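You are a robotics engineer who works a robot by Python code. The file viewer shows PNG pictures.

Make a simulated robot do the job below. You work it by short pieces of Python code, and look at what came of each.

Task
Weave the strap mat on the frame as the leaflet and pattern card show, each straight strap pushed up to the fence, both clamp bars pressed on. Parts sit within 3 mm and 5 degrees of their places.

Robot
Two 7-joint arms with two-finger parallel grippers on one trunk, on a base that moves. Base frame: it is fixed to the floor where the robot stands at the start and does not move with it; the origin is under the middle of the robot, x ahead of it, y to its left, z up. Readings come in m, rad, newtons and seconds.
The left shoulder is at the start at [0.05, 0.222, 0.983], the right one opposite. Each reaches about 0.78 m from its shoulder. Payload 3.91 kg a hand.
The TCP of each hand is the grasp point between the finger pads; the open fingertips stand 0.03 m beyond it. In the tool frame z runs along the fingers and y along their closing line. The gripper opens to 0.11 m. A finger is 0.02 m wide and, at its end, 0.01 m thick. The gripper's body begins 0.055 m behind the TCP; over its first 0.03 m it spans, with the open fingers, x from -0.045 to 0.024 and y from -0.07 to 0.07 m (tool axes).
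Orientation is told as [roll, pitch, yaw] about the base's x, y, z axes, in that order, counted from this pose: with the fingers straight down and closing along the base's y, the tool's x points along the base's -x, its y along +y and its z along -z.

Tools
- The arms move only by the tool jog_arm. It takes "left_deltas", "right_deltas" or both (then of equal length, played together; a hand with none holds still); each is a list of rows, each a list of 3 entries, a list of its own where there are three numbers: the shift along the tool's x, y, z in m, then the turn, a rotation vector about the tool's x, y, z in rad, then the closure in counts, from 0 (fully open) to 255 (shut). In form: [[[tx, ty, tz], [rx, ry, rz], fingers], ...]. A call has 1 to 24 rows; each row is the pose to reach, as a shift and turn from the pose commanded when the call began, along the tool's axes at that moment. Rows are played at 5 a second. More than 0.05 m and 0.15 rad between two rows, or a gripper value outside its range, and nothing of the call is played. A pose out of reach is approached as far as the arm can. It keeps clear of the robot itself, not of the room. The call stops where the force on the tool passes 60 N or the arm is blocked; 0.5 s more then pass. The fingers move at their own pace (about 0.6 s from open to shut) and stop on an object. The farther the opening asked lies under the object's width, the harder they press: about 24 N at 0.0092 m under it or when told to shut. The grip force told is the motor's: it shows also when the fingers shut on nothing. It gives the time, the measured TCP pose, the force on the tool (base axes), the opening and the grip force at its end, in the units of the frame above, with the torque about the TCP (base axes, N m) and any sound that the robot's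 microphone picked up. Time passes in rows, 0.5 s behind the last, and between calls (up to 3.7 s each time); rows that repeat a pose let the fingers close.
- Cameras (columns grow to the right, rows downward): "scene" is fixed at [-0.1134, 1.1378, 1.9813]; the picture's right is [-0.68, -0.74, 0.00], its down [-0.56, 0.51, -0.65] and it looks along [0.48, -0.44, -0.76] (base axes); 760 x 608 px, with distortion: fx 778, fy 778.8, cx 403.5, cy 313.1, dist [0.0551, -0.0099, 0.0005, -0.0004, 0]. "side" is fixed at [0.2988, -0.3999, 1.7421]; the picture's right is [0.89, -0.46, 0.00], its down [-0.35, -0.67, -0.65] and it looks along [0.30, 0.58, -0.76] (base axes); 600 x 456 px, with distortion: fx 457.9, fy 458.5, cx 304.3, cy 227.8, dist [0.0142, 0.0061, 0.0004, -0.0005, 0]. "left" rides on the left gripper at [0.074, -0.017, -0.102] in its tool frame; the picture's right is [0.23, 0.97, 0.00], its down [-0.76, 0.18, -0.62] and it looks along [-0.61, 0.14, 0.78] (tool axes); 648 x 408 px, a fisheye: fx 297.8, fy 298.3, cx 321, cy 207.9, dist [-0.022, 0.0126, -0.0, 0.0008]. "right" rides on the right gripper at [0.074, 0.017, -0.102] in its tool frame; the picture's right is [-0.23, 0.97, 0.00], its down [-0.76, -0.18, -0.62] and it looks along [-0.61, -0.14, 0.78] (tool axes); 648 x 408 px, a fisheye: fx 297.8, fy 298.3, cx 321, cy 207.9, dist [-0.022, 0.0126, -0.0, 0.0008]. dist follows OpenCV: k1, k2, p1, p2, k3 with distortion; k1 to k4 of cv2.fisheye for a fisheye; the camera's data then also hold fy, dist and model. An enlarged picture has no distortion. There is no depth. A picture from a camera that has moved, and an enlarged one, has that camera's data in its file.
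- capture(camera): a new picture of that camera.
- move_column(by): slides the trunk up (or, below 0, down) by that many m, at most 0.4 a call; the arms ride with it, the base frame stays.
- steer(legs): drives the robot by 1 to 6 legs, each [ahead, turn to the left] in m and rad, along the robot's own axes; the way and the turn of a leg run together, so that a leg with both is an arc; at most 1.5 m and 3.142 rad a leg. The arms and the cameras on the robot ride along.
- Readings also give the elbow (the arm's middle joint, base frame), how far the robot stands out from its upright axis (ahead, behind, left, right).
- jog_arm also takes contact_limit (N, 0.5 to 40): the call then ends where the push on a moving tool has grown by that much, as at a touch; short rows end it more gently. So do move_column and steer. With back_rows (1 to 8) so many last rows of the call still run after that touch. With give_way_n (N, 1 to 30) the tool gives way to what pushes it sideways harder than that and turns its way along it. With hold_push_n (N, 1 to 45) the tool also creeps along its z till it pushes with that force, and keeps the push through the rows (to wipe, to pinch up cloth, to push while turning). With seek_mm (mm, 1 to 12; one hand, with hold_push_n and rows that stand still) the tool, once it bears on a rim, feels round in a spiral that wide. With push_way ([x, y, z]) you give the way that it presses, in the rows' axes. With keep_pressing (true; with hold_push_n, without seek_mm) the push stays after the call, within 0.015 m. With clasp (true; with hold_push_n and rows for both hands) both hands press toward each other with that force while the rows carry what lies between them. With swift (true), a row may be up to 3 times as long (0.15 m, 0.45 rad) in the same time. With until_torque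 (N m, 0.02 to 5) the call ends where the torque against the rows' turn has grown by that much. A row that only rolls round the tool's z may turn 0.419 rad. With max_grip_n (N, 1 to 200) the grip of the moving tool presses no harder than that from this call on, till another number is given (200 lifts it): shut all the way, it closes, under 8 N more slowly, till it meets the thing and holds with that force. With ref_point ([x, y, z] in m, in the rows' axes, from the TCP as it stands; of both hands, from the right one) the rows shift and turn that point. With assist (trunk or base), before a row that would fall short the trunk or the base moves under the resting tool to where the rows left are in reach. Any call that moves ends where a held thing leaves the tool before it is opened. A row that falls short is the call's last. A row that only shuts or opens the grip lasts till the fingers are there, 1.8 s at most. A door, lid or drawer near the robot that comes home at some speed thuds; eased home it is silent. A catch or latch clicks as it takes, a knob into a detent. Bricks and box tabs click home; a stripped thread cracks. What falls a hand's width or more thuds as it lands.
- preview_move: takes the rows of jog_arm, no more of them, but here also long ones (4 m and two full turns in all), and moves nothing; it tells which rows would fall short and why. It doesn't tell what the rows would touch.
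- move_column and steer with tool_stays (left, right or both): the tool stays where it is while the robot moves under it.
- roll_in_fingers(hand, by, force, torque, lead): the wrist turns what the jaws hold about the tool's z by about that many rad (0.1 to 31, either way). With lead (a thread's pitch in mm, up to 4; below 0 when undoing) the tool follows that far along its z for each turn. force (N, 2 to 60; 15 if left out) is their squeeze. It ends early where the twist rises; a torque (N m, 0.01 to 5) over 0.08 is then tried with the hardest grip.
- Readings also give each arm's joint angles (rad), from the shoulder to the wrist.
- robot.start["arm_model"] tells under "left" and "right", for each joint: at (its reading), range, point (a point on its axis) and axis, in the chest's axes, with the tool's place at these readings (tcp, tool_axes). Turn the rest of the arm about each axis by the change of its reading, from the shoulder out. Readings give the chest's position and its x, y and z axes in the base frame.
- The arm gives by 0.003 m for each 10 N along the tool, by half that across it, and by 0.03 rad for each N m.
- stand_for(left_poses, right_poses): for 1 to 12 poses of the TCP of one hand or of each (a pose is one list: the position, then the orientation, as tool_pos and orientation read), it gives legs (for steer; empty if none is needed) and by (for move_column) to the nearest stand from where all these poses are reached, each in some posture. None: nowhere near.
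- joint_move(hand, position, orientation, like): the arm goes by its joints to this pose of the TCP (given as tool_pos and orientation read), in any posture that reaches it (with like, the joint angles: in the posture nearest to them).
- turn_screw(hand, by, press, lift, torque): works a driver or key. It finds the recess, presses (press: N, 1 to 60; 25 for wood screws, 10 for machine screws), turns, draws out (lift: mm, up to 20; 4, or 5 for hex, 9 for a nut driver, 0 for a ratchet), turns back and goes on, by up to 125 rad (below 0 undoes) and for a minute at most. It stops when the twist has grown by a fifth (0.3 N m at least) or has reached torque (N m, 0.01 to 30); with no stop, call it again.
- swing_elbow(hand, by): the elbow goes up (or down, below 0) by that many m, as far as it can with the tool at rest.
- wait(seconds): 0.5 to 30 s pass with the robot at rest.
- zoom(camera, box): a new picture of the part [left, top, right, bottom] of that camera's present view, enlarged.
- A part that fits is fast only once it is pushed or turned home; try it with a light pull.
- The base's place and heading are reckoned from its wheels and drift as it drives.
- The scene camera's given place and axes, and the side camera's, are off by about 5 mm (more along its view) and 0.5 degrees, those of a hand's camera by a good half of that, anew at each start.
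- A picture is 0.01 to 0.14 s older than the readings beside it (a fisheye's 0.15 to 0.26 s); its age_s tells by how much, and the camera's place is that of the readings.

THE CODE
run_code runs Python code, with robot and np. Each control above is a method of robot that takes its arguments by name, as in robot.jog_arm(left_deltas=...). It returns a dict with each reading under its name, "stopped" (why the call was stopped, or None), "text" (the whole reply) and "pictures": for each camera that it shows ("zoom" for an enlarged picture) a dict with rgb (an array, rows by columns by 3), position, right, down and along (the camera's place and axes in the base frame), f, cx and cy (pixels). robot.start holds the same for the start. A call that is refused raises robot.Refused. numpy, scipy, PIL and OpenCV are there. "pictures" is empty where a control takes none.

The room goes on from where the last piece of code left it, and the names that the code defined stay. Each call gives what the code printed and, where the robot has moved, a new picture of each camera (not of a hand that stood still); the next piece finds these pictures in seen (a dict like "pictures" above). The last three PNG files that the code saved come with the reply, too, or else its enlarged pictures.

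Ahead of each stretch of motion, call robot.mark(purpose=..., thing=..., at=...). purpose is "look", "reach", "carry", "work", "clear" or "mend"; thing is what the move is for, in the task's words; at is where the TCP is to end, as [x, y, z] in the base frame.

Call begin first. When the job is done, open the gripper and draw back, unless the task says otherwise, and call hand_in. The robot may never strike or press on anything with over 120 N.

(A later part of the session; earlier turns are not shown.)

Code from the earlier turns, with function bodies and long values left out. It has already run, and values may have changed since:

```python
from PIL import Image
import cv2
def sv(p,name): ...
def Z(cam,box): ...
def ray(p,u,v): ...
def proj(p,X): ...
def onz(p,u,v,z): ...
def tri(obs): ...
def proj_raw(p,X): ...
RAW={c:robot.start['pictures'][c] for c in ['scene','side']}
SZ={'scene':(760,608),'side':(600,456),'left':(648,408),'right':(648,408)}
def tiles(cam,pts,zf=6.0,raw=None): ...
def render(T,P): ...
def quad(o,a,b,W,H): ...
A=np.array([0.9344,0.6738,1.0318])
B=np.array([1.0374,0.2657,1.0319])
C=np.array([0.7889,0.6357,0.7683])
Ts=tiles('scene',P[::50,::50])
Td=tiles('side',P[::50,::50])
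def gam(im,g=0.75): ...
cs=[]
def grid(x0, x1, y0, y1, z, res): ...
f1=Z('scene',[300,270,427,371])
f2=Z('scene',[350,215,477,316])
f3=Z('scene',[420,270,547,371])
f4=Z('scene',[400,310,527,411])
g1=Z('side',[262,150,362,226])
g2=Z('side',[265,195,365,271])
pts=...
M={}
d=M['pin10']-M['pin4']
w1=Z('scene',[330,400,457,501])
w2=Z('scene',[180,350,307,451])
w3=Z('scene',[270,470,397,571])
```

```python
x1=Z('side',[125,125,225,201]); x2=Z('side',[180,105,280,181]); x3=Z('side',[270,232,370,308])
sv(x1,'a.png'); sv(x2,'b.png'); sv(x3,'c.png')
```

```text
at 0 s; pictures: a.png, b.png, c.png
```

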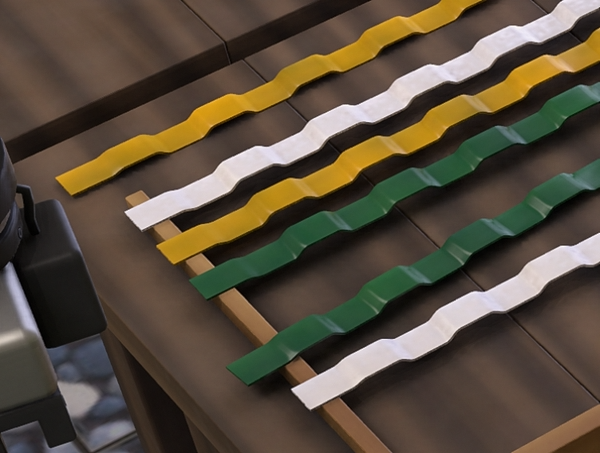

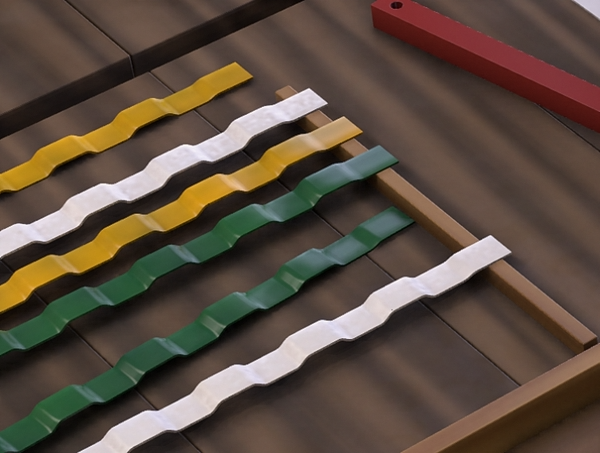

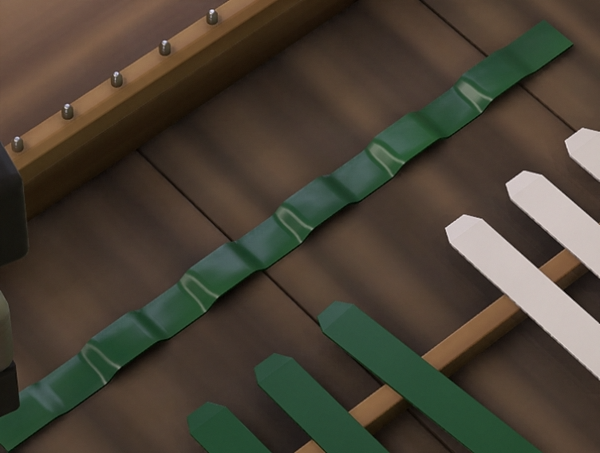

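```python
YAW=np.radians(13.28)
U=np.array([np.cos(YAW),np.sin(YAW),0]); V=np.array([-np.sin(YAW),np.cos(YAW),0]); Zh=np.array([0,0,1.])
pitch=0.0272
pinmid=(M['pin10']+M['pin1'])/2-U*pitch/2
dm=(M['dowBL_bot']+M['dowBR_bot'])/2
O=U*(pinmid@U)+V*(dm@V); print(O)
def W2F(X): X=np.asarray(X,float); return np.stack([(X-O)@U,(X-O)@V,X[...,2]],-1)
def F2W(f): f=np.asarray(f,float); return O+f[...,0:1]*U+f[...,1:2]*V+f[...,2:3]*Zh
for k in M: print(k,W2F(M[k]))
def fgrid(u0,u1,v0,v1,z,res):
    us=np.arange(u1,u0,-res); vs=np.arange(v1,v0,-res)
    Vv,Uu=np.meshgrid(vs,us); return F2W(np.stack([Uu,Vv,np.full_like(Uu,z)],-1))
def ticks(im,u1,v1,res,step=0.05):
    im=im.copy(); H,W=im.shape[:2]
    for u in np.arange(-1,1,step):
        y=int(round((u1-u)/res))
        if 0<=y<H: cv2.line(im,(0,y),(12,y),(255,0,0),1); cv2.putText(im,'%d'%round(u*1000),(14,y+4),0,0.45,(255,60,60),1)
    for v in np.arange(-1,1,step):
        x=int(round((v1-v)/res))
        if 0<=x<W: cv2.line(im,(x,0),(x,12),(255,0,0),1); cv2.putText(im,'%d'%round(v*1000),(x-12,26),0,0.45,(255,60,60),1)
    return im
def topview(cam,u0,u1,v0,v1,z,res,name=None,zf=6,g=0.75):
    P=fgrid(u0,u1,v0,v1,z,res); T=tiles(cam,P[::20,::20],zf=zf)
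    im=ticks(gam(render(T,P),g),u1,v1,res)
    if name: Image.fromarray(im).save(name)
    return im,T
_,TLs=topview('scene',-0.2,0.2,0.2,0.6,0.778,0.0004,'a.png')
_,TLd=topview('side',-0.2,0.2,0.2,0.6,0.778,0.0004,'b.png')
```

```text
[0.6319 0.3964 0.    ]
dowBL_top [0.158  0.1223 0.8231]
dowBL_bot [0.1582 0.1225 0.8106]
dowBR_top [ 0.158  -0.1223  0.8231]
dowBR_bot [ 0.1583 -0.1225  0.8104]
cornerBRout [ 0.177  -0.136   0.8108]
cornerBRin [ 0.1406 -0.1362  0.8101]
cornerBL [0.177  0.1484 0.81  ]
stopL_in [0.1654 0.1079 0.8121]
stopR_in [ 0.1662 -0.1087  0.8116]
fence_in [0.14   0.1374 0.8202]
fence_out [0.1403 0.1483 0.8183]
tooth0 [0.1445 0.1085 0.816 ]
tooth1 [0.1445 0.0813 0.8158]
tooth8 [ 0.1442 -0.1079  0.8162]
pin10 [ 0.1362 -0.1123  0.8153]
pin9 [ 0.109  -0.1123  0.8156]
pin4 [-0.0273 -0.1123  0.8162]
pin1 [-0.109  -0.1123  0.8166]
floorBR [ 0.1397 -0.1084  0.7959]
at 0 s; pictures: a.png, b.png
```

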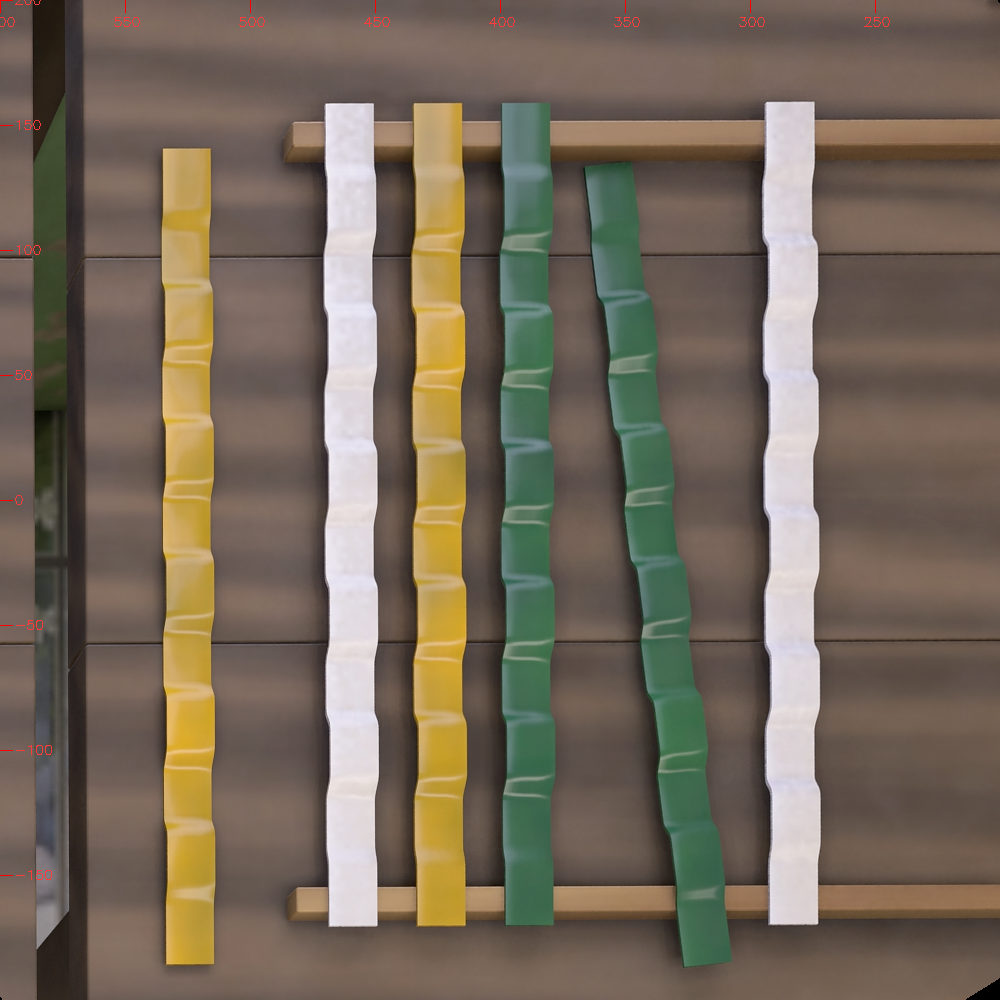

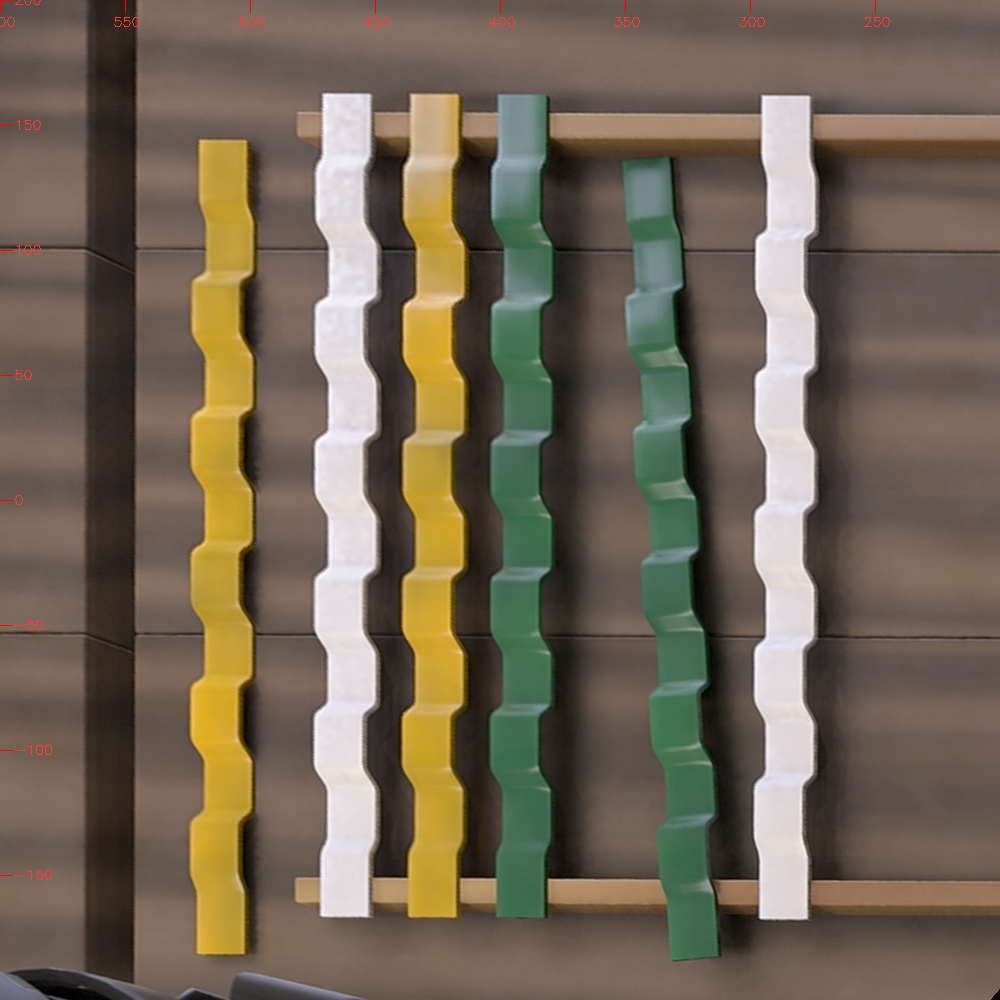

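```python
_,TRs=topview('scene',-0.2,0.32,-0.66,-0.1,0.775,0.0005,'a.png')
_,TRd=topview('side',-0.2,0.32,-0.66,-0.1,0.775,0.0005,'b.png')
i1,TBs=topview('scene',0.17,0.42,0.15,0.6,0.775,0.0005)
i2,TBd=topview('side',0.17,0.42,0.15,0.6,0.775,0.0005)
Image.fromarray(np.vstack([i1,i2])).save('c.png')
```

```text
at 0 s; pictures: a.png, b.png, c.png
```

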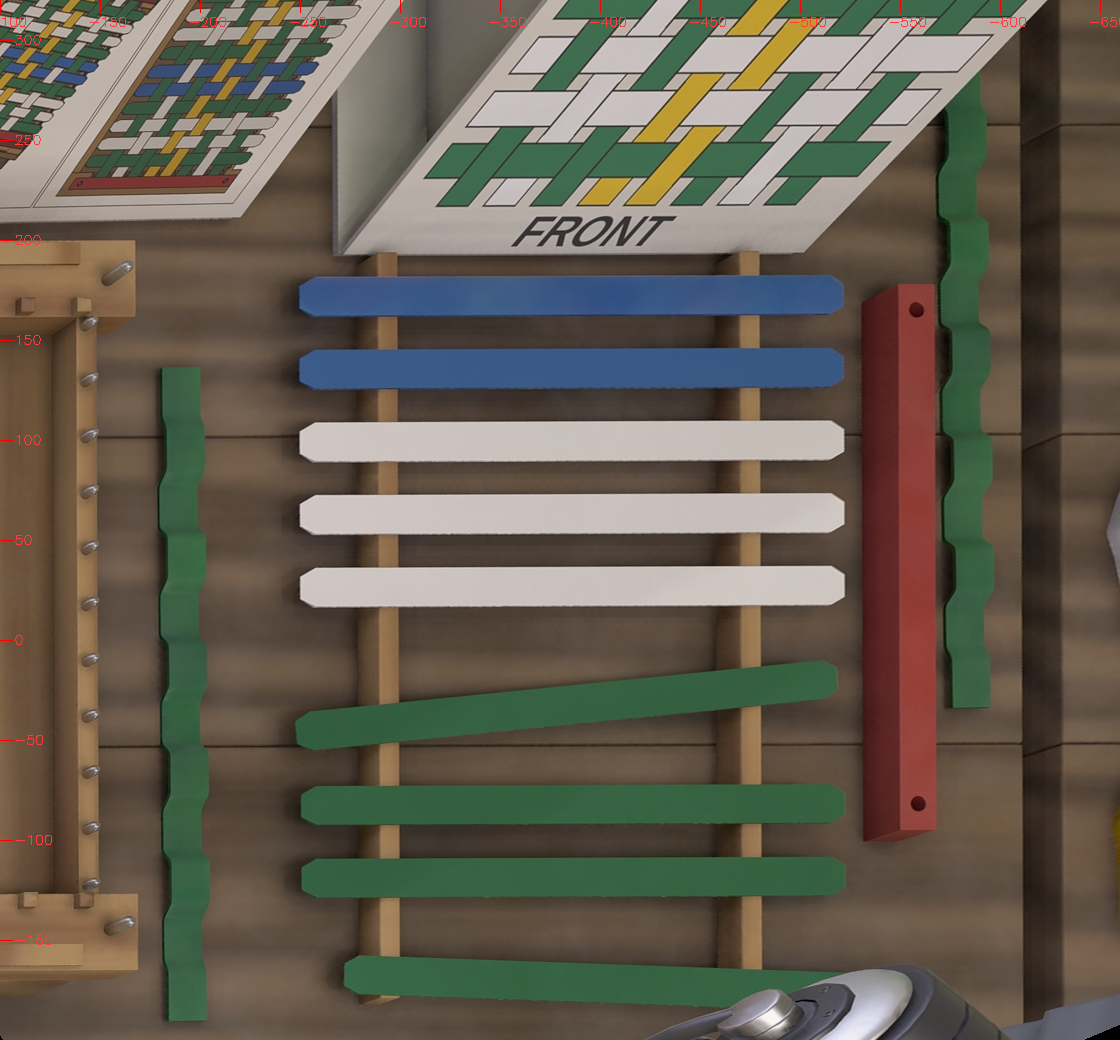

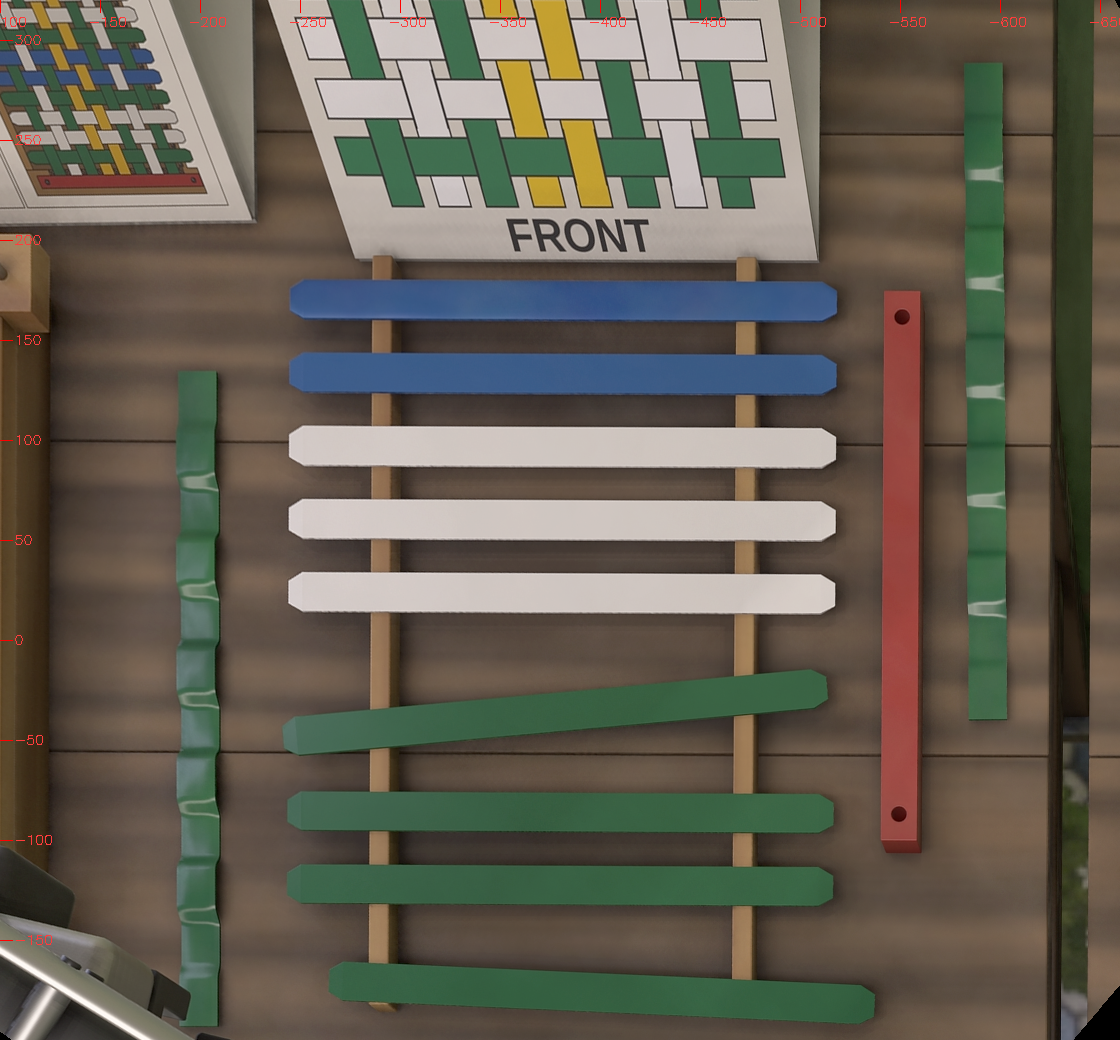

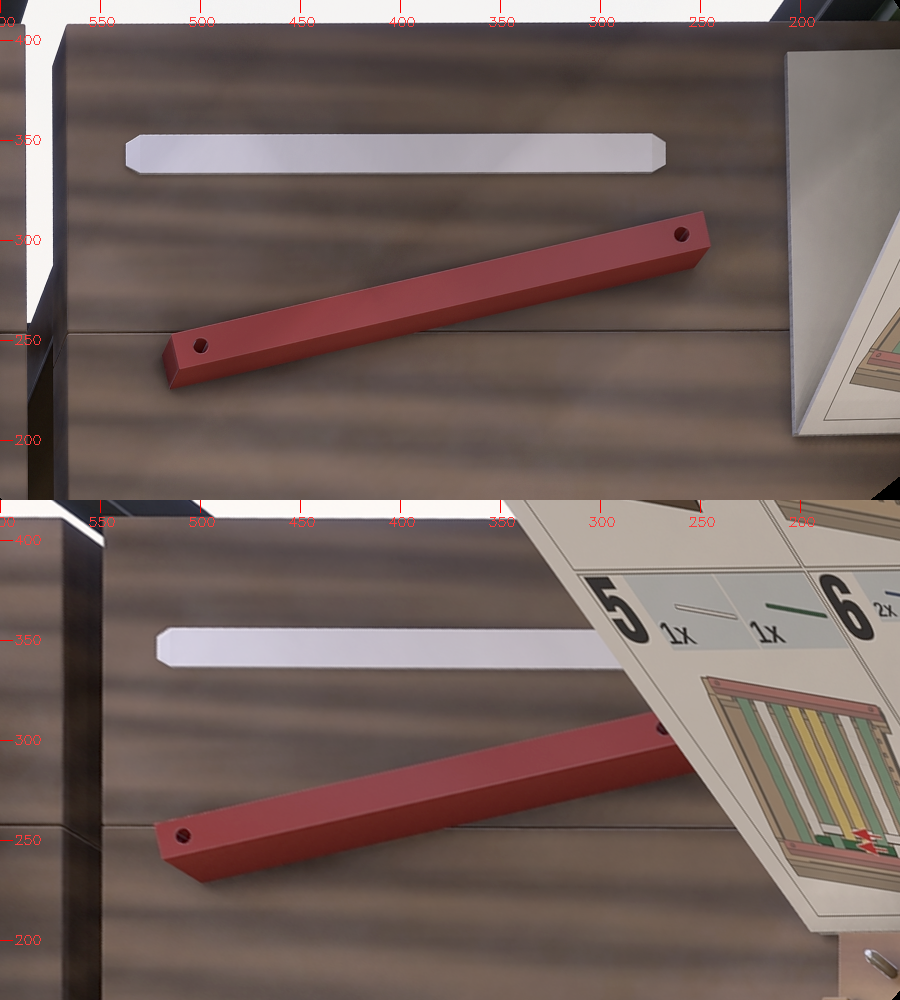

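```python
sv(Z('scene',[460,300,760,608]),'a.png'); sv(Z('side',[0,180,360,456]),'b.png'); sv(Z('left',[0,0,648,230]),'c.png')
print(W2F([0.0018,0.0006,0]))
def pose(f,yaw=0,pitch=0,roll=0): return [float(x) for x in F2W(f)]+[roll,pitch,float(YAW+yaw)]
for name,L,R in [('frame',[pose([0,0.095,0.84]),pose([0,-0.095,0.84]),pose([0,0.52,0.8])],[pose([0.122,-0.4,0.84],np.pi/2),pose([-0.122,-0.12,0.84],np.pi/2),pose([0.17,-0.5,0.81],np.pi/2)]),
                 ('bar',[pose([0.158,0,0.84],-np.pi/2)],None)]:
    try:
        kw=dict(left_poses=L); 
        if R: kw['right_poses']=R
        r=robot.stand_for(**kw); print(name,r)
    except Exception as e: print(name,e)
```

```text
[-0.7042 -0.2405  0.    ]
frame {'stopped': None, 'text': 'legs: [[0.0, 0.644], [0.375, 0.0], [0.0, -0.382]]\nby: 0.0', 'legs': [[0.0, 0.644], [0.375, 0.0], [0.0, -0.382]], 'by': 0.0, 'pictures': {}}
bar {'stopped': None, 'text': 'legs: [[0.0, 0.244], [0.3092, 0.0], [0.0, -0.244]]\nby: 0.0', 'legs': [[0.0, 0.244], [0.3092, 0.0], [0.0, -0.244]], 'by': 0.0, 'pictures': {}}
at 0 s; pictures: scene, side, a.png, b.png, c.png
```

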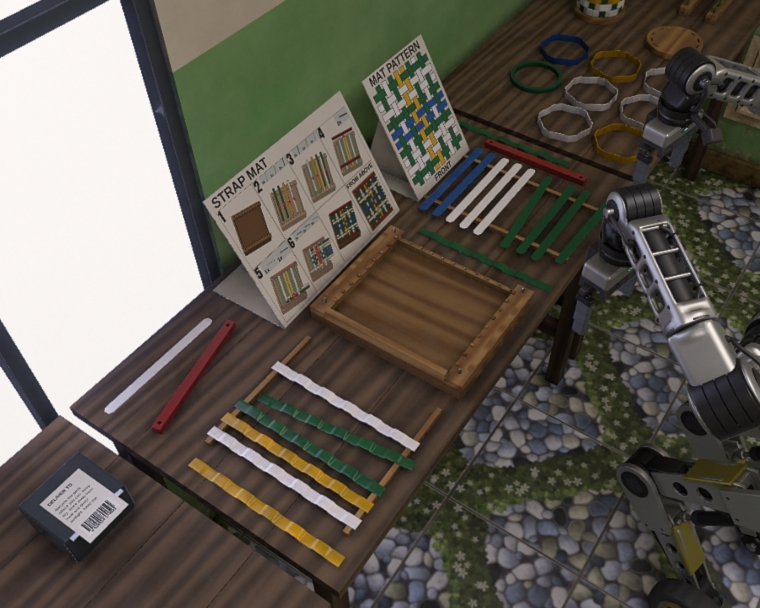

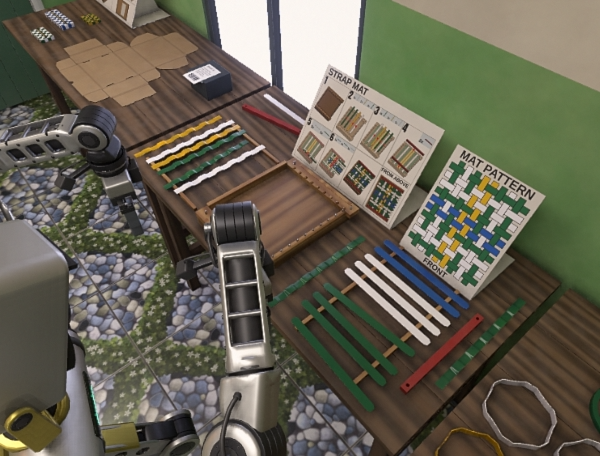

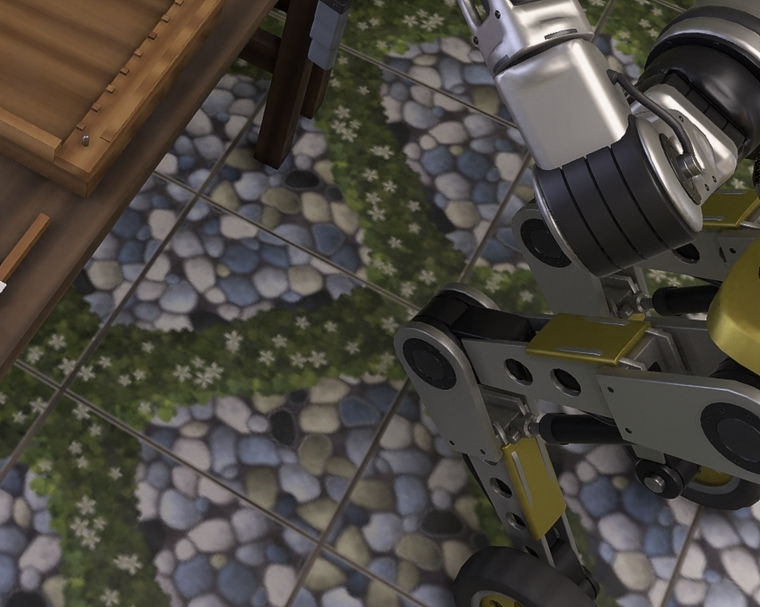

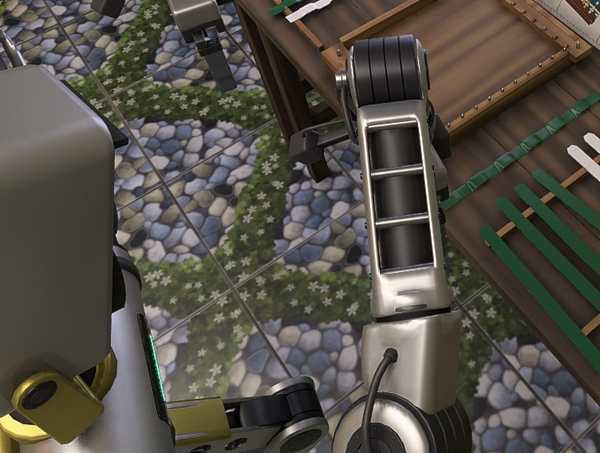

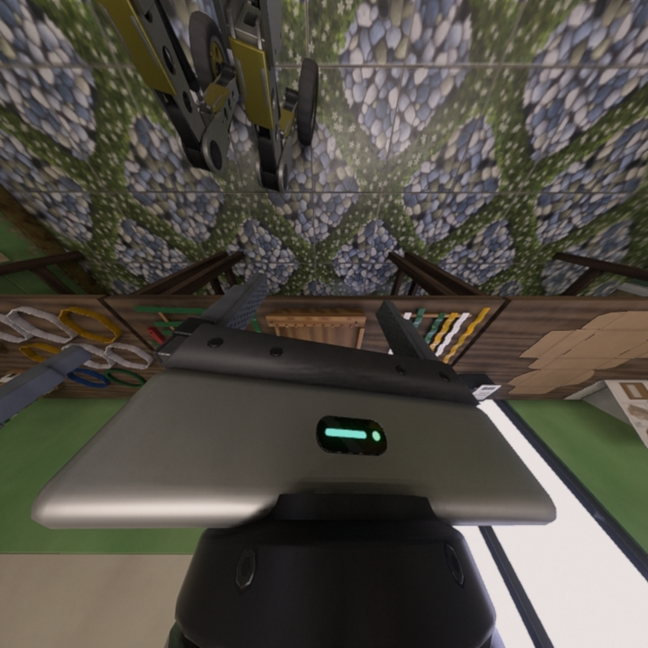

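```python
from scipy.spatial.transform import Rotation as Rot
from scipy.optimize import least_squares
AM=robot.start['arm_model']
R0=np.diag([-1.,1,-1])
def rpy2R(o): return Rot.from_euler('xyz',o).as_matrix()@R0
def R2rpy(R): return Rot.from_matrix(R@R0.T).as_euler('xyz')
def rodr(a,t):
    K=np.array([[0,-a[2],a[1]],[a[2],0,-a[0]],[-a[1],a[0],0]]); return np.eye(3)+np.sin(t)*K+(1-np.cos(t))*K@K
AMn={h:dict(at=np.array(AM[h]['at']),rng=np.array(AM[h]['range']),pt=np.array(AM[h]['point']),ax=np.array(AM[h]['axis'])/np.linalg.norm(AM[h]['axis'],axis=1)[:,None],tcp=np.array(AM[h]['tcp']),Rt=Rot.from_matrix(np.array(AM[h]['tool_axes']).T).as_matrix()) for h in AM}
def fk(h,q,jac=False):
    m=AMn[h]; R=np.eye(3); t=np.zeros(3); P=[];Ax=[]
    for i in range(7):
        P.append(R@m['pt'][i]+t); Ax.append(R@m['ax'][i])
        Ri=rodr(m['ax'][i],q[i]-m['at'][i]); ti=m['pt'][i]-Ri@m['pt'][i]
        t=R@ti+t; R=R@Ri
    p=R@m['tcp']+t; Rt=R@m['Rt']
    if jac:
        P=np.array(P);Ax=np.array(Ax); J=np.vstack([np.cross(Ax,p-P).T,Ax.T]); return p,Rt,J,P
    return p,Rt
def ik(h,p,R,q0,it=80,mid=0.02):
    m=AMn[h]; q=np.array(q0,float); lo,hi=m['rng'][:,0]+0.03,m['rng'][:,1]-0.03; c=(lo+hi)/2
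    for k in range(it):
        pp,RR,J,P=fk(h,q,True); e=np.r_[p-pp,0.3*Rot.from_matrix(R@RR.T).as_rotvec()]; J=J.copy(); J[3:]*=0.3
        if np.linalg.norm(e)<2e-4 and k>15: break
        Jp=J.T@np.linalg.inv(J@J.T+1e-3*np.eye(6))
        g=-((q-c)/(hi-lo)*2)**5
        dq=Jp@e+(np.eye(7)-np.linalg.pinv(J)@J)@g*mid*10*(k<it-15)
        dq*=min(1,0.3/np.abs(dq).max()); q=np.clip(q+dq,lo,hi)
    pp,RR,J,P=fk(h,q,True); e=np.r_[p-pp,0.3*Rot.from_matrix(R@RR.T).as_rotvec()]
    return q,np.linalg.norm(e),P
for h in AM:
    p,R,J,P=fk(h,robot.start[h+'_joint angles'],True); print(p+robot.start['chest position'],R2rpy(R),np.linalg.norm(P[3]-P[1]),np.linalg.norm(P[5]-P[3]))
    for q3 in [0.035,0.3,0.6,2.5]:
        q=AMn[h]['at'].copy(); q[3]=q3; P=fk(h,q,True)[3]; print(q3,np.linalg.norm(P[5]-P[1]))
# table legs
zl=Z('scene',[500,320,627,421]); sv(zl,'a.png'); zl2=Z('side',[110,170,260,284]); sv(zl2,'b.png')
print(W2F(onz(RAW['scene'],555,381,0)), W2F(onz(RAW['side'],190,283,0)))
```

```text
[0.2712 0.34   1.0687] [-0.0004 -0.0017  0.0005] 0.29830403379781817 0.2886882381825395
0.035 0.5862388581560773
0.3 0.5850290101216709
0.6 0.5712942045506716
2.5 0.22278862462655688
[0.4036 0.011  1.0791] [-0.0011 -0.0007 -0.0013] 0.2982301633816044 0.28873278282590326
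0.035 0.5862076129513194
0.3 0.5850028940869479
0.6 0.57127435972261
2.5 0.2228086134618256
[-0.1458 -0.5518  0.    ] [-0.1417  0.5253  0.    ]
at 0 s; pictures: a.png, b.png
```

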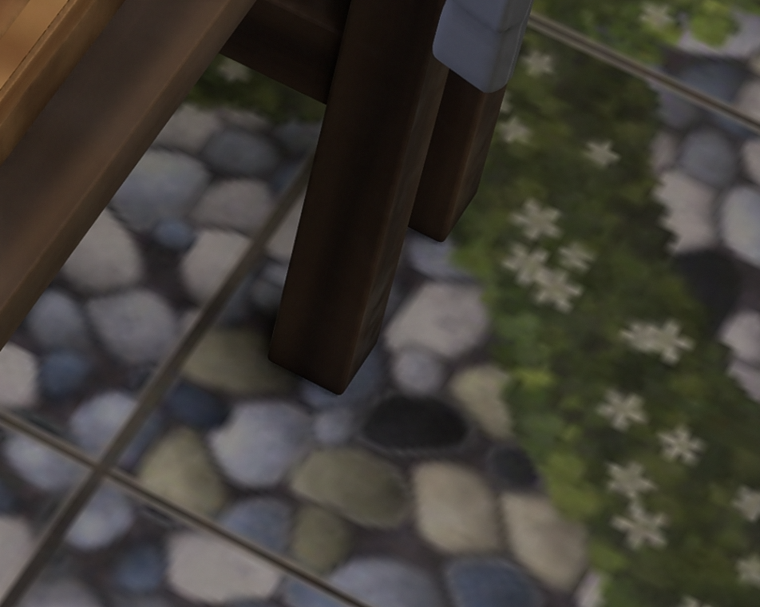

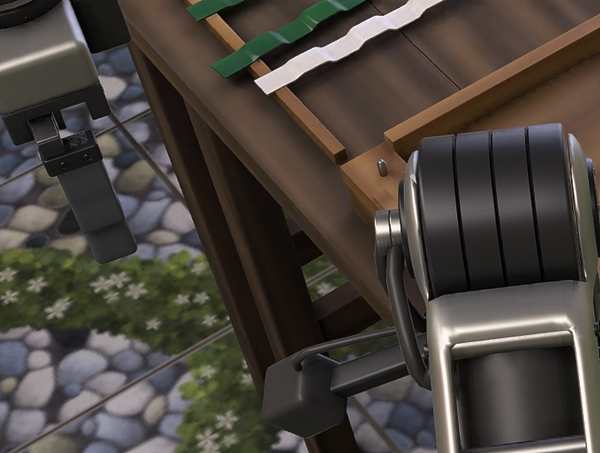

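```python
zt=Z('side',[0,200,260,456]); im=np.array(zt['rgb']).copy()
for z in [0.6,0.7,0.77,0.9,1.0,1.1]:
    for x in [0.05,0.1,0.15,0.2]:
        uv=proj(zt,[x,0.001,z]); cv2.circle(im,tuple(int(a) for a in uv),2,(255,0,0),-1)
    cv2.putText(im,str(z),tuple(int(a) for a in uv+[4,0]),0,0.4,(255,255,0),1)
Image.fromarray(gam(im)).resize((1200,906)).save('a.png')
zr=Z('right',[0,0,648,120]); sv(zr,'b.png'); print({k:v for k,v in zr.items() if k!='rgb'})
sv(Z('scene',[560,150,760,560]),'c.png')
```

```text
{'position': array([0.3303, 0.0272, 1.1811]), 'right': array([ 0.2249,  0.9744, -0.0021]), 'down': array([ 0.7621, -0.1746,  0.6235]), 'along': array([ 0.6072, -0.1418, -0.7818]), 'f': 151.1, 'cx': 323.8, 'cy': 323.8, 'age_s': 0.23}
at 0 s; pictures: a.png, b.png, c.png
```

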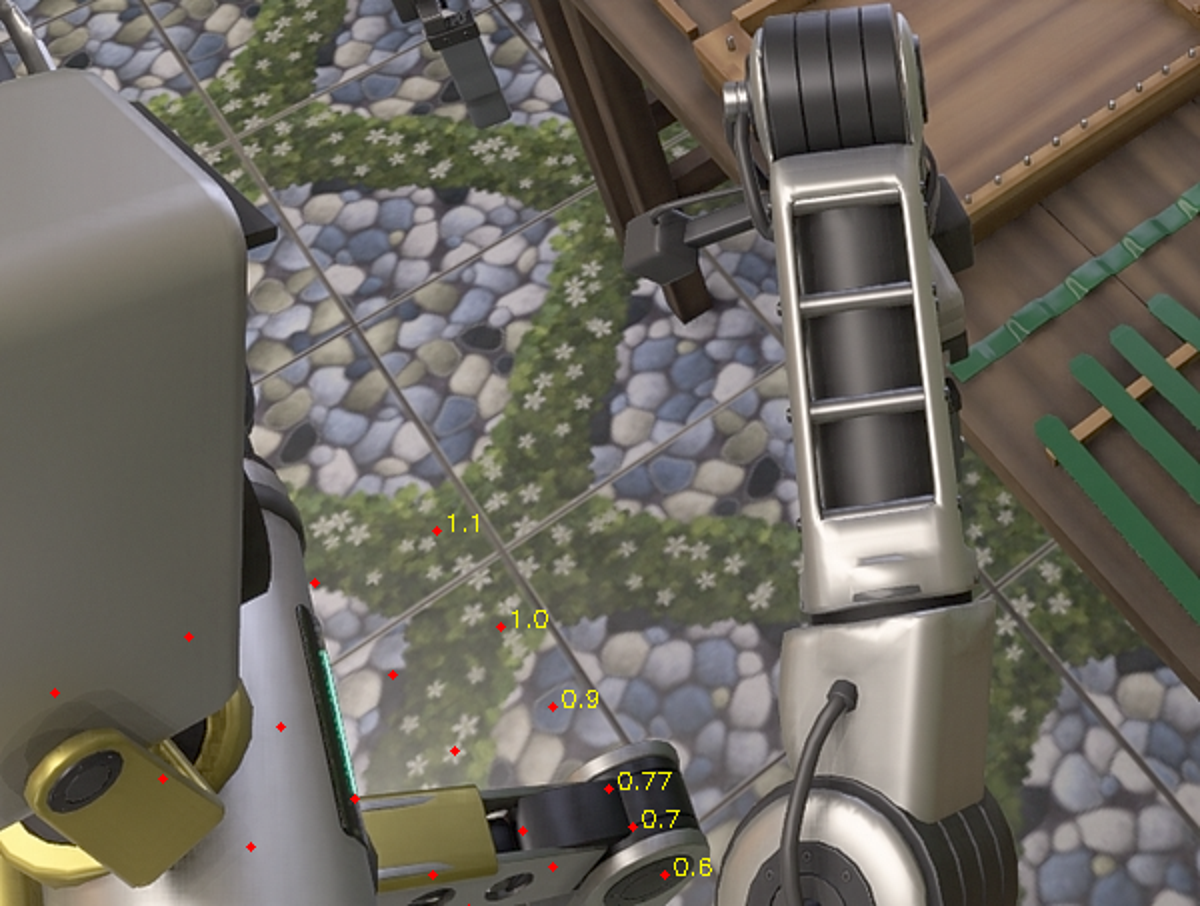

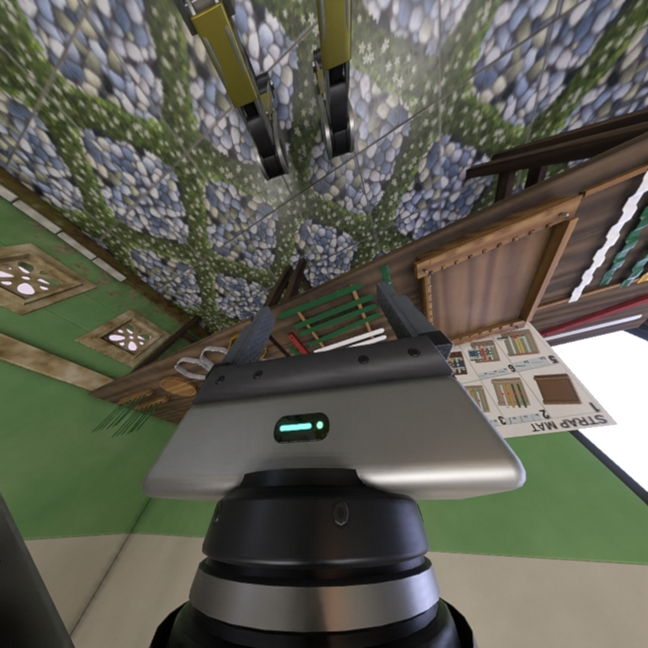

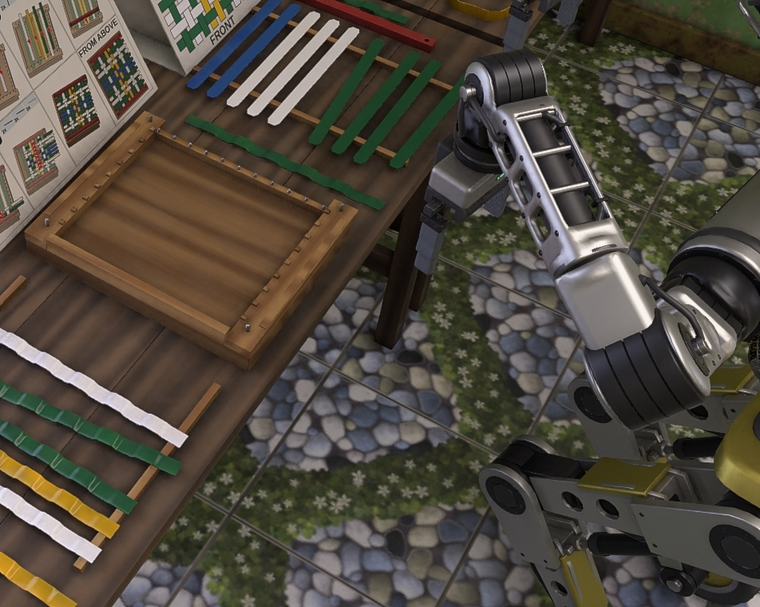

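```python
def camR(p):
    R=np.stack([p['right'],p['down'],p['along']],1); u,s,vt=np.linalg.svd(R); return u@vt
CORR={'scene':np.zeros(6),'side':np.zeros(6)}
NOM={c:(np.array(RAW[c]['position']),camR(RAW[c])) for c in RAW}
def campose(c,x=None):
    x=CORR[c] if x is None else x
    return NOM[c][0]+x[:3], NOM[c][1]@Rot.from_rotvec(x[3:]).as_matrix()
def setpose(p,t,R):
    q=dict(p); q['position']=t; q['right'],q['down'],q['along']=R.T; return q
def fixc(c,T): 
    t,R=campose(c); return [setpose(p,t,R) for p in T] if isinstance(T,list) else setpose(T,t,R)
def nrm(p,X):
    X=np.asarray(X)-p['position']; return np.stack([(X@p['right'])/(X@p['along']),(X@p['down'])/(X@p['along'])],-1)
def gray(im): return cv2.cvtColor(im,cv2.COLOR_RGB2GRAY).astype(np.float32)
def match(a,b,m):
    # template: centre of a ; search in b
    t=a[m:-m,m:-m]; r=cv2.matchTemplate(b,t,cv2.TM_CCOEFF_NORMED); j,i=np.unravel_index(r.argmax(),r.shape)
    if not(0<i<2*m and 0<j<2*m): return None
    dx=(r[j,i+1]-r[j,i-1])/2; dy=(r[j+1,i]-r[j-1,i])/2
    H=np.array([[r[j,i+1]-2*r[j,i]+r[j,i-1],(r[j+1,i+1]-r[j+1,i-1]-r[j-1,i+1]+r[j-1,i-1])/4],[0,r[j+1,i]-2*r[j,i]+r[j-1,i]]]); H[1,0]=H[0,1]
    ev=np.linalg.eigvalsh(-H)
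    if ev[0]<=1e-6: return None
    s=-np.linalg.solve(H,[dx,dy]); return np.array([i-m,j-m])+s,r[j,i],ev
def planematch(TA,TB,P,win=24,m=14,step=60,minq=0.85,minev=0.002):
    A_=gray(render(TA,P));B_=gray(render(TB,P)); out=[]; h=win+m
    A_=cv2.GaussianBlur(A_,(0,0),1);B_=cv2.GaussianBlur(B_,(0,0),1)
    for y in range(h,P.shape[0]-h,step):
        for x in range(h,P.shape[1]-h,step):
            a=A_[y-h:y+h+1,x-h:x+h+1];b=B_[y-h:y+h+1,x-h:x+h+1]
            if a.min()<1 or b.min()<1: continue
            r=match(a,b,m)
            if r is None or r[1]<minq or r[2][0]<minev: continue
            XB=P[y,x]+r[0][0]*(P[y,x+1]-P[y,x])+r[0][1]*(P[y+1,x]-P[y,x])
            out.append((P[y,x],nrm(TA[0],P[y,x]),nrm(TB[0],XB)))
    return out
mL=planematch(Ts,Td,quad(A,B-A,C-A,1050,750),m=10)
Pc=quad(cs[0],cs[1]-cs[0],cs[3]-cs[0],580,760)
mC=planematch(tiles('scene',Pc[::40,::40]),tiles('side',Pc[::40,::40]),Pc,m=10)
Pf=grid(-0.2,1.0,-0.4,1.4,0,0.0015)
TFs=tiles('scene',Pf[::40,::40],zf=3);TFd=tiles('side',Pf[::40,::40],zf=3)
mF=planematch(TFs,TFd,Pf,win=20,m=24,step=25,minq=0.8)
print(len(mL),len(mC),len(mF))
Image.fromarray(np.hstack([gam(render(TFs,Pf)),gam(render(TFd,Pf))])).resize((1600,533)).save('a.png')
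```

```text
155 108 51
at 0 s; pictures: a.png
```

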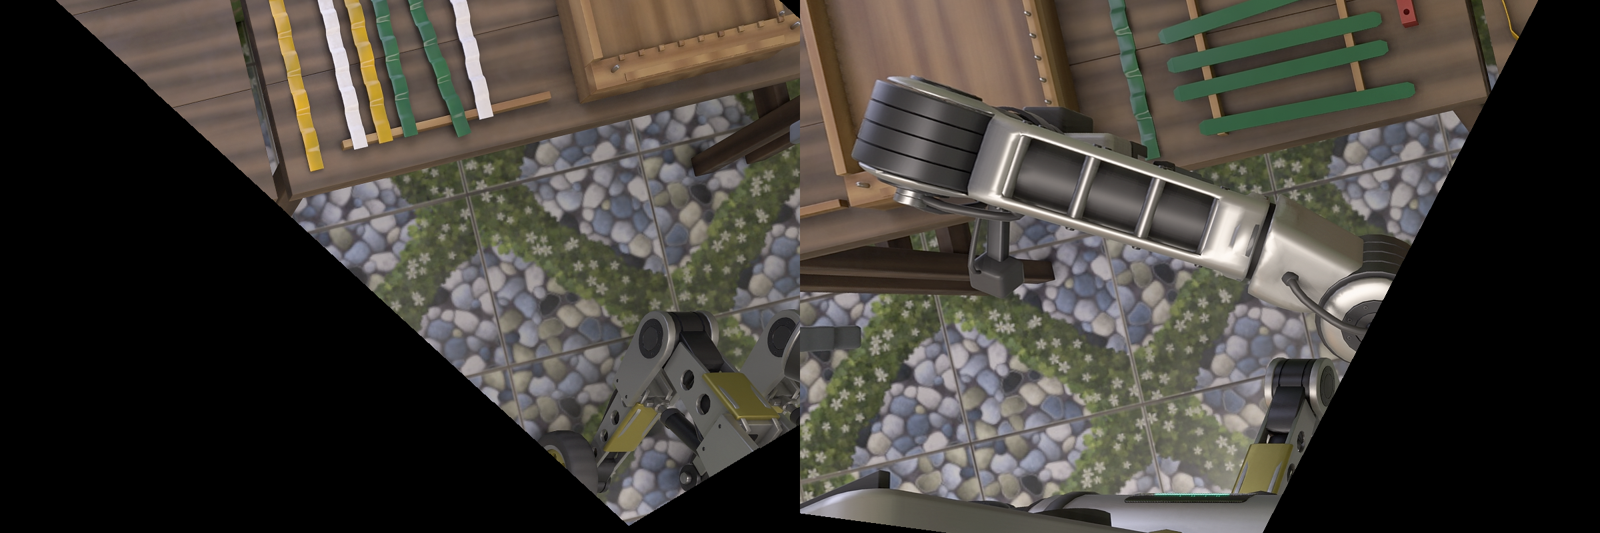

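```python
def patchP(f,h,res):
    a=np.arange(h,-h-1,-1)*res; Vv,Uu=np.meshgrid(a+f[1],a+f[0]); return F2W(np.stack([Uu,Vv,np.full_like(Uu,f[2])],-1))
def ptmatch(TA,TB,f,win=40,m=30,res=0.0004):
    h=win+m; P=patchP(f,h,res); a=gray(render(TA,P)); b=gray(render(TB,P))
    r=match(cv2.GaussianBlur(a,(0,0),1.2),cv2.GaussianBlur(b,(0,0),1.2),m)
    if r is None: return None
    XB=P[h,h]+r[0][0]*(P[h,h+1]-P[h,h])+r[0][1]*(P[h+1,h]-P[h,h])
    return (P[h,h],nrm(TA[0],P[h,h]),nrm(TB[0],XB)),r[1]
mW=[];mS=[]
for f in [(0.159,0.460,.778),(0.159,0.425,.778),(0.159,0.284,.778),(-0.170,0.459,.778),(-0.170,0.424,.778),(-0.170,0.283,.778)]:
    r=ptmatch(TLs,TLd,f); print(f,r and r[1]); 
    if r: mW.append(r[0])
for u in [0.172,0.135,0.099,0.063,0.026,-0.082,-0.119]:
    for v in [-0.252,-0.519]:
        r=ptmatch(TRs,TRd,(u,v,0.775),win=32); print(u,v,r and r[1])
        if r and r[1]>0.85: mS.append(r[0])
def tri2(na,nb,xa,xb):
    ta,Ra=campose('scene',xa); tb,Rb=campose('side',xb)
    da=np.c_[na,np.ones(len(na))]@Ra.T; db=np.c_[nb,np.ones(len(nb))]@Rb.T
    da/=np.linalg.norm(da,axis=1)[:,None]; db/=np.linalg.norm(db,axis=1)[:,None]
    w=ta-tb; b=(da*db).sum(1); d=da@w; e=db@w
    s=(b*e-d)/(1-b*b); t=(e-b*d)/(1-b*b); Pa=ta+s[:,None]*da; Pb=tb+t[:,None]*db
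    n=np.cross(da,db); n/=np.linalg.norm(n,axis=1)[:,None]
    return (Pa+Pb)/2,((Pa-Pb)*n).sum(1)
sets={k:(np.array([a[1] for a in m]),np.array([a[2] for a in m])) for k,m in dict(L=mL,C=mC,F=mF,W=mW,S=mS).items()}
def resid(x,show=False):
    out=[x[:3]/0.004,x[3:6]/0.006,x[6:9]/0.004,x[9:12]/0.006]
    for k,(na,nb) in sets.items():
        X,e=tri2(na,nb,x[:6],x[6:12]); s={'L':0.0003,'C':0.0003,'F':0.0006,'W':0.0002,'S':0.0002}[k]
        out.append(e/s)
        if k=='F': out.append(X[:,2]/0.001)
        if k in 'WS': out.append((X[:,2]-X[:,2].mean())/0.0002)
        if show: print(k,len(e),'gap',np.median(e)*1e3,np.median(np.abs(e))*1e3,'z',np.median(X[:,2]),np.median(np.abs(X[:,2]-np.median(X[:,2])))*1e3)
    return np.concatenate(out)
resid(np.zeros(12),True)
s=least_squares(resid,np.zeros(12),loss='soft_l1',x_scale=0.001); print(s.x); resid(s.x,True)
CORR['scene']=s.x[:6];CORR['side']=s.x[6:]
for k in 'WS': print(W2F(tri2(*sets[k],s.x[:6],s.x[6:])[0]))
```

```text
(0.159, 0.46, 0.778) 0.9923978
(0.159, 0.425, 0.778) 0.97571963
(0.159, 0.284, 0.778) 0.99178636
(-0.17, 0.459, 0.778) 0.98390263
(-0.17, 0.424, 0.778) 0.9589922
(-0.17, 0.283, 0.778) 0.99057597
0.172 -0.252 0.37970513
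0.172 -0.519 0.6284022
0.135 -0.252 0.56153464
0.135 -0.519 0.66714656
0.099 -0.252 0.9919178
0.099 -0.519 0.9885
0.063 -0.252 0.9952032
0.063 -0.519 0.9810161
0.026 -0.252 0.99330765
0.026 -0.519 0.988822
-0.082 -0.252 0.9165001
-0.082 -0.519 0.5190156
-0.119 -0.252 0.38391733
-0.119 -0.519 0.6485368
L 155 gap -0.5079194477127015 0.5714808563944396 z 0.8954034379983453 62.93997992794886
C 108 gap 1.3398418914098293 1.3398418914098293 z 0.9058629760052406 62.174818734595796
F 51 gap 0.31193775675218316 1.2437010239006367 z -0.02227315537275154 0.6585935663865339
W 6 gap -3.1262589345661285 3.1262589345661285 z 0.7795634923049471 0.7384975968706131
S 7 gap 2.3989130637357783 2.3989130637357783 z 0.7786527114908882 0.8713171770066142
[ 0.0001 -0.0018 -0.0012  0.0011  0.005   0.0036 -0.0001  0.0018  0.0001  0.0007 -0.0066 -0.001 ]
L 155 gap 0.008937890568469532 0.04214583312204398 z 0.905854966193664 62.22764924790758
C 108 gap 0.0016915740196998454 0.01381880360681501 z 0.9172688839561575 61.45585606691844
F 51 gap 0.060636302564087516 0.14994101699800755 z 3.8188394924087987e-07 0.13771886266666922
W 6 gap -0.05723604438724532 0.05723604438724532 z 0.7907620602029454 0.03977414335981644
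S 7 gap 0.04236847674775272 0.05086486380229371 z 0.7902281841887608 0.02973996790012201
[[ 0.1473  0.4568  0.7908]
 [ 0.1471  0.4222  0.7909]
 [ 0.1464  0.2827  0.7908]
 [-0.1779  0.4577  0.7907]
 [-0.1781  0.423   0.7907]
 [-0.1788  0.2835  0.7906]]
[[ 0.0831 -0.2457  0.7902]
 [ 0.0817 -0.5098  0.7903]
 [ 0.0476 -0.2455  0.7902]
 [ 0.0462 -0.5097  0.7902]
 [ 0.011  -0.2453  0.7902]
 [ 0.0096 -0.5095  0.7902]
 [-0.0956 -0.2446  0.7903]]
at 0 s; pictures: none, as the robot has not moved
```

```python
def camname(p):
    for c in NOM:
        if np.linalg.norm(p['position']-NOM[c][0])<0.03: return c
def fx(p): return fixc(camname(p),p)
M={}
for k,o in pts.items():
    M[k],e=tri([(fx(p),u,v) for p,u,v in o])
d=M['dowBL_bot']-M['dowBR_bot']; a1=np.arctan2(-d[0],d[1]); print(np.linalg.norm(d),np.degrees(a1))
d=M['pin10']-M['pin1']; a2=np.arctan2(d[1],d[0]); print(np.linalg.norm(d)/9,np.degrees(a2))
YAW=(a1+a2)/2
U=np.array([np.cos(YAW),np.sin(YAW),0]); V=np.array([-np.sin(YAW),np.cos(YAW),0])
pitch=np.linalg.norm(d)/9
pinmid=(M['pin10']+M['pin1'])/2-U*pitch/2; dm=(M['dowBL_bot']+M['dowBR_bot'])/2
O=U*(pinmid@U)+V*(dm@V); print(O)
for k in M: print(k,W2F(M[k]))
def tiles(cam,pts,zf=6.0,raw=None):
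    raw=raw or fixc(cam,RAW[cam])
    uv=proj_raw(raw,pts).reshape(-1,2); W,H=SZ[cam]
    l,t=np.maximum(uv.min(0)-2,0); r,b=np.minimum(uv.max(0)+2,[W,H])
    w,h=W/zf,H/zf
    nx=max(1,int(np.ceil((r-l-w)/(w*0.85)))+1); ny=max(1,int(np.ceil((b-t-h)/(h*0.85)))+1)
    out=[]
    for x0 in (np.linspace(l,r-w,nx) if nx>1 else [(l+r-w)/2]):
        for y0 in (np.linspace(t,b-h,ny) if ny>1 else [(t+b-h)/2]):
            x0=min(max(x0,0),W-w-0.5); y0=min(max(y0,0),H-h-0.5)
            out.append(Z(cam,[x0,y0,x0+w,y0+h]))
    return fixc(cam,out) if cam in NOM else out
TLs,TRs,TBs=[fixc('scene',T) for T in (TLs,TRs,TBs)]; TLd,TRd,TBd=[fixc('side',T) for T in (TLd,TRd,TBd)]
zr_=M['cornerBRin'][2]
_,TFs=topview('scene',-0.2,0.2,-0.16,0.17,zr_,0.0003,'a.png')
_,TFd=topview('side',-0.2,0.2,-0.16,0.17,zr_,0.0003,'b.png')
```

```text
0.24323939091872004 13.19929507165825
0.02687406386415765 13.260495036715934
[0.6209 0.3944 0.    ]
dowBL_top [0.1561 0.1214 0.834 ]
dowBL_bot [0.1562 0.1216 0.8216]
dowBR_top [ 0.1559 -0.1214  0.8341]
dowBR_bot [ 0.1561 -0.1216  0.8215]
cornerBRout [ 0.1745 -0.135   0.8221]
cornerBRin [ 0.1387 -0.1352  0.8212]
cornerBL [0.1747 0.1474 0.8211]
stopL_in [0.1633 0.1071 0.8231]
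stopR_in [ 0.1639 -0.1079  0.8227]
fence_in [0.1383 0.1365 0.831 ]
fence_out [0.1385 0.1472 0.8291]
tooth0 [0.1427 0.1077 0.8269]
tooth1 [0.1428 0.0807 0.8267]
tooth8 [ 0.1422 -0.1071  0.8272]
pin10 [ 0.1344 -0.1116  0.8263]
pin9 [ 0.1076 -0.1116  0.8264]
pin4 [-0.0268 -0.1117  0.8262]
pin1 [-0.1075 -0.1117  0.8262]
floorBR [ 0.1378 -0.1076  0.8072]
at 0 s; pictures: a.png, b.png
```

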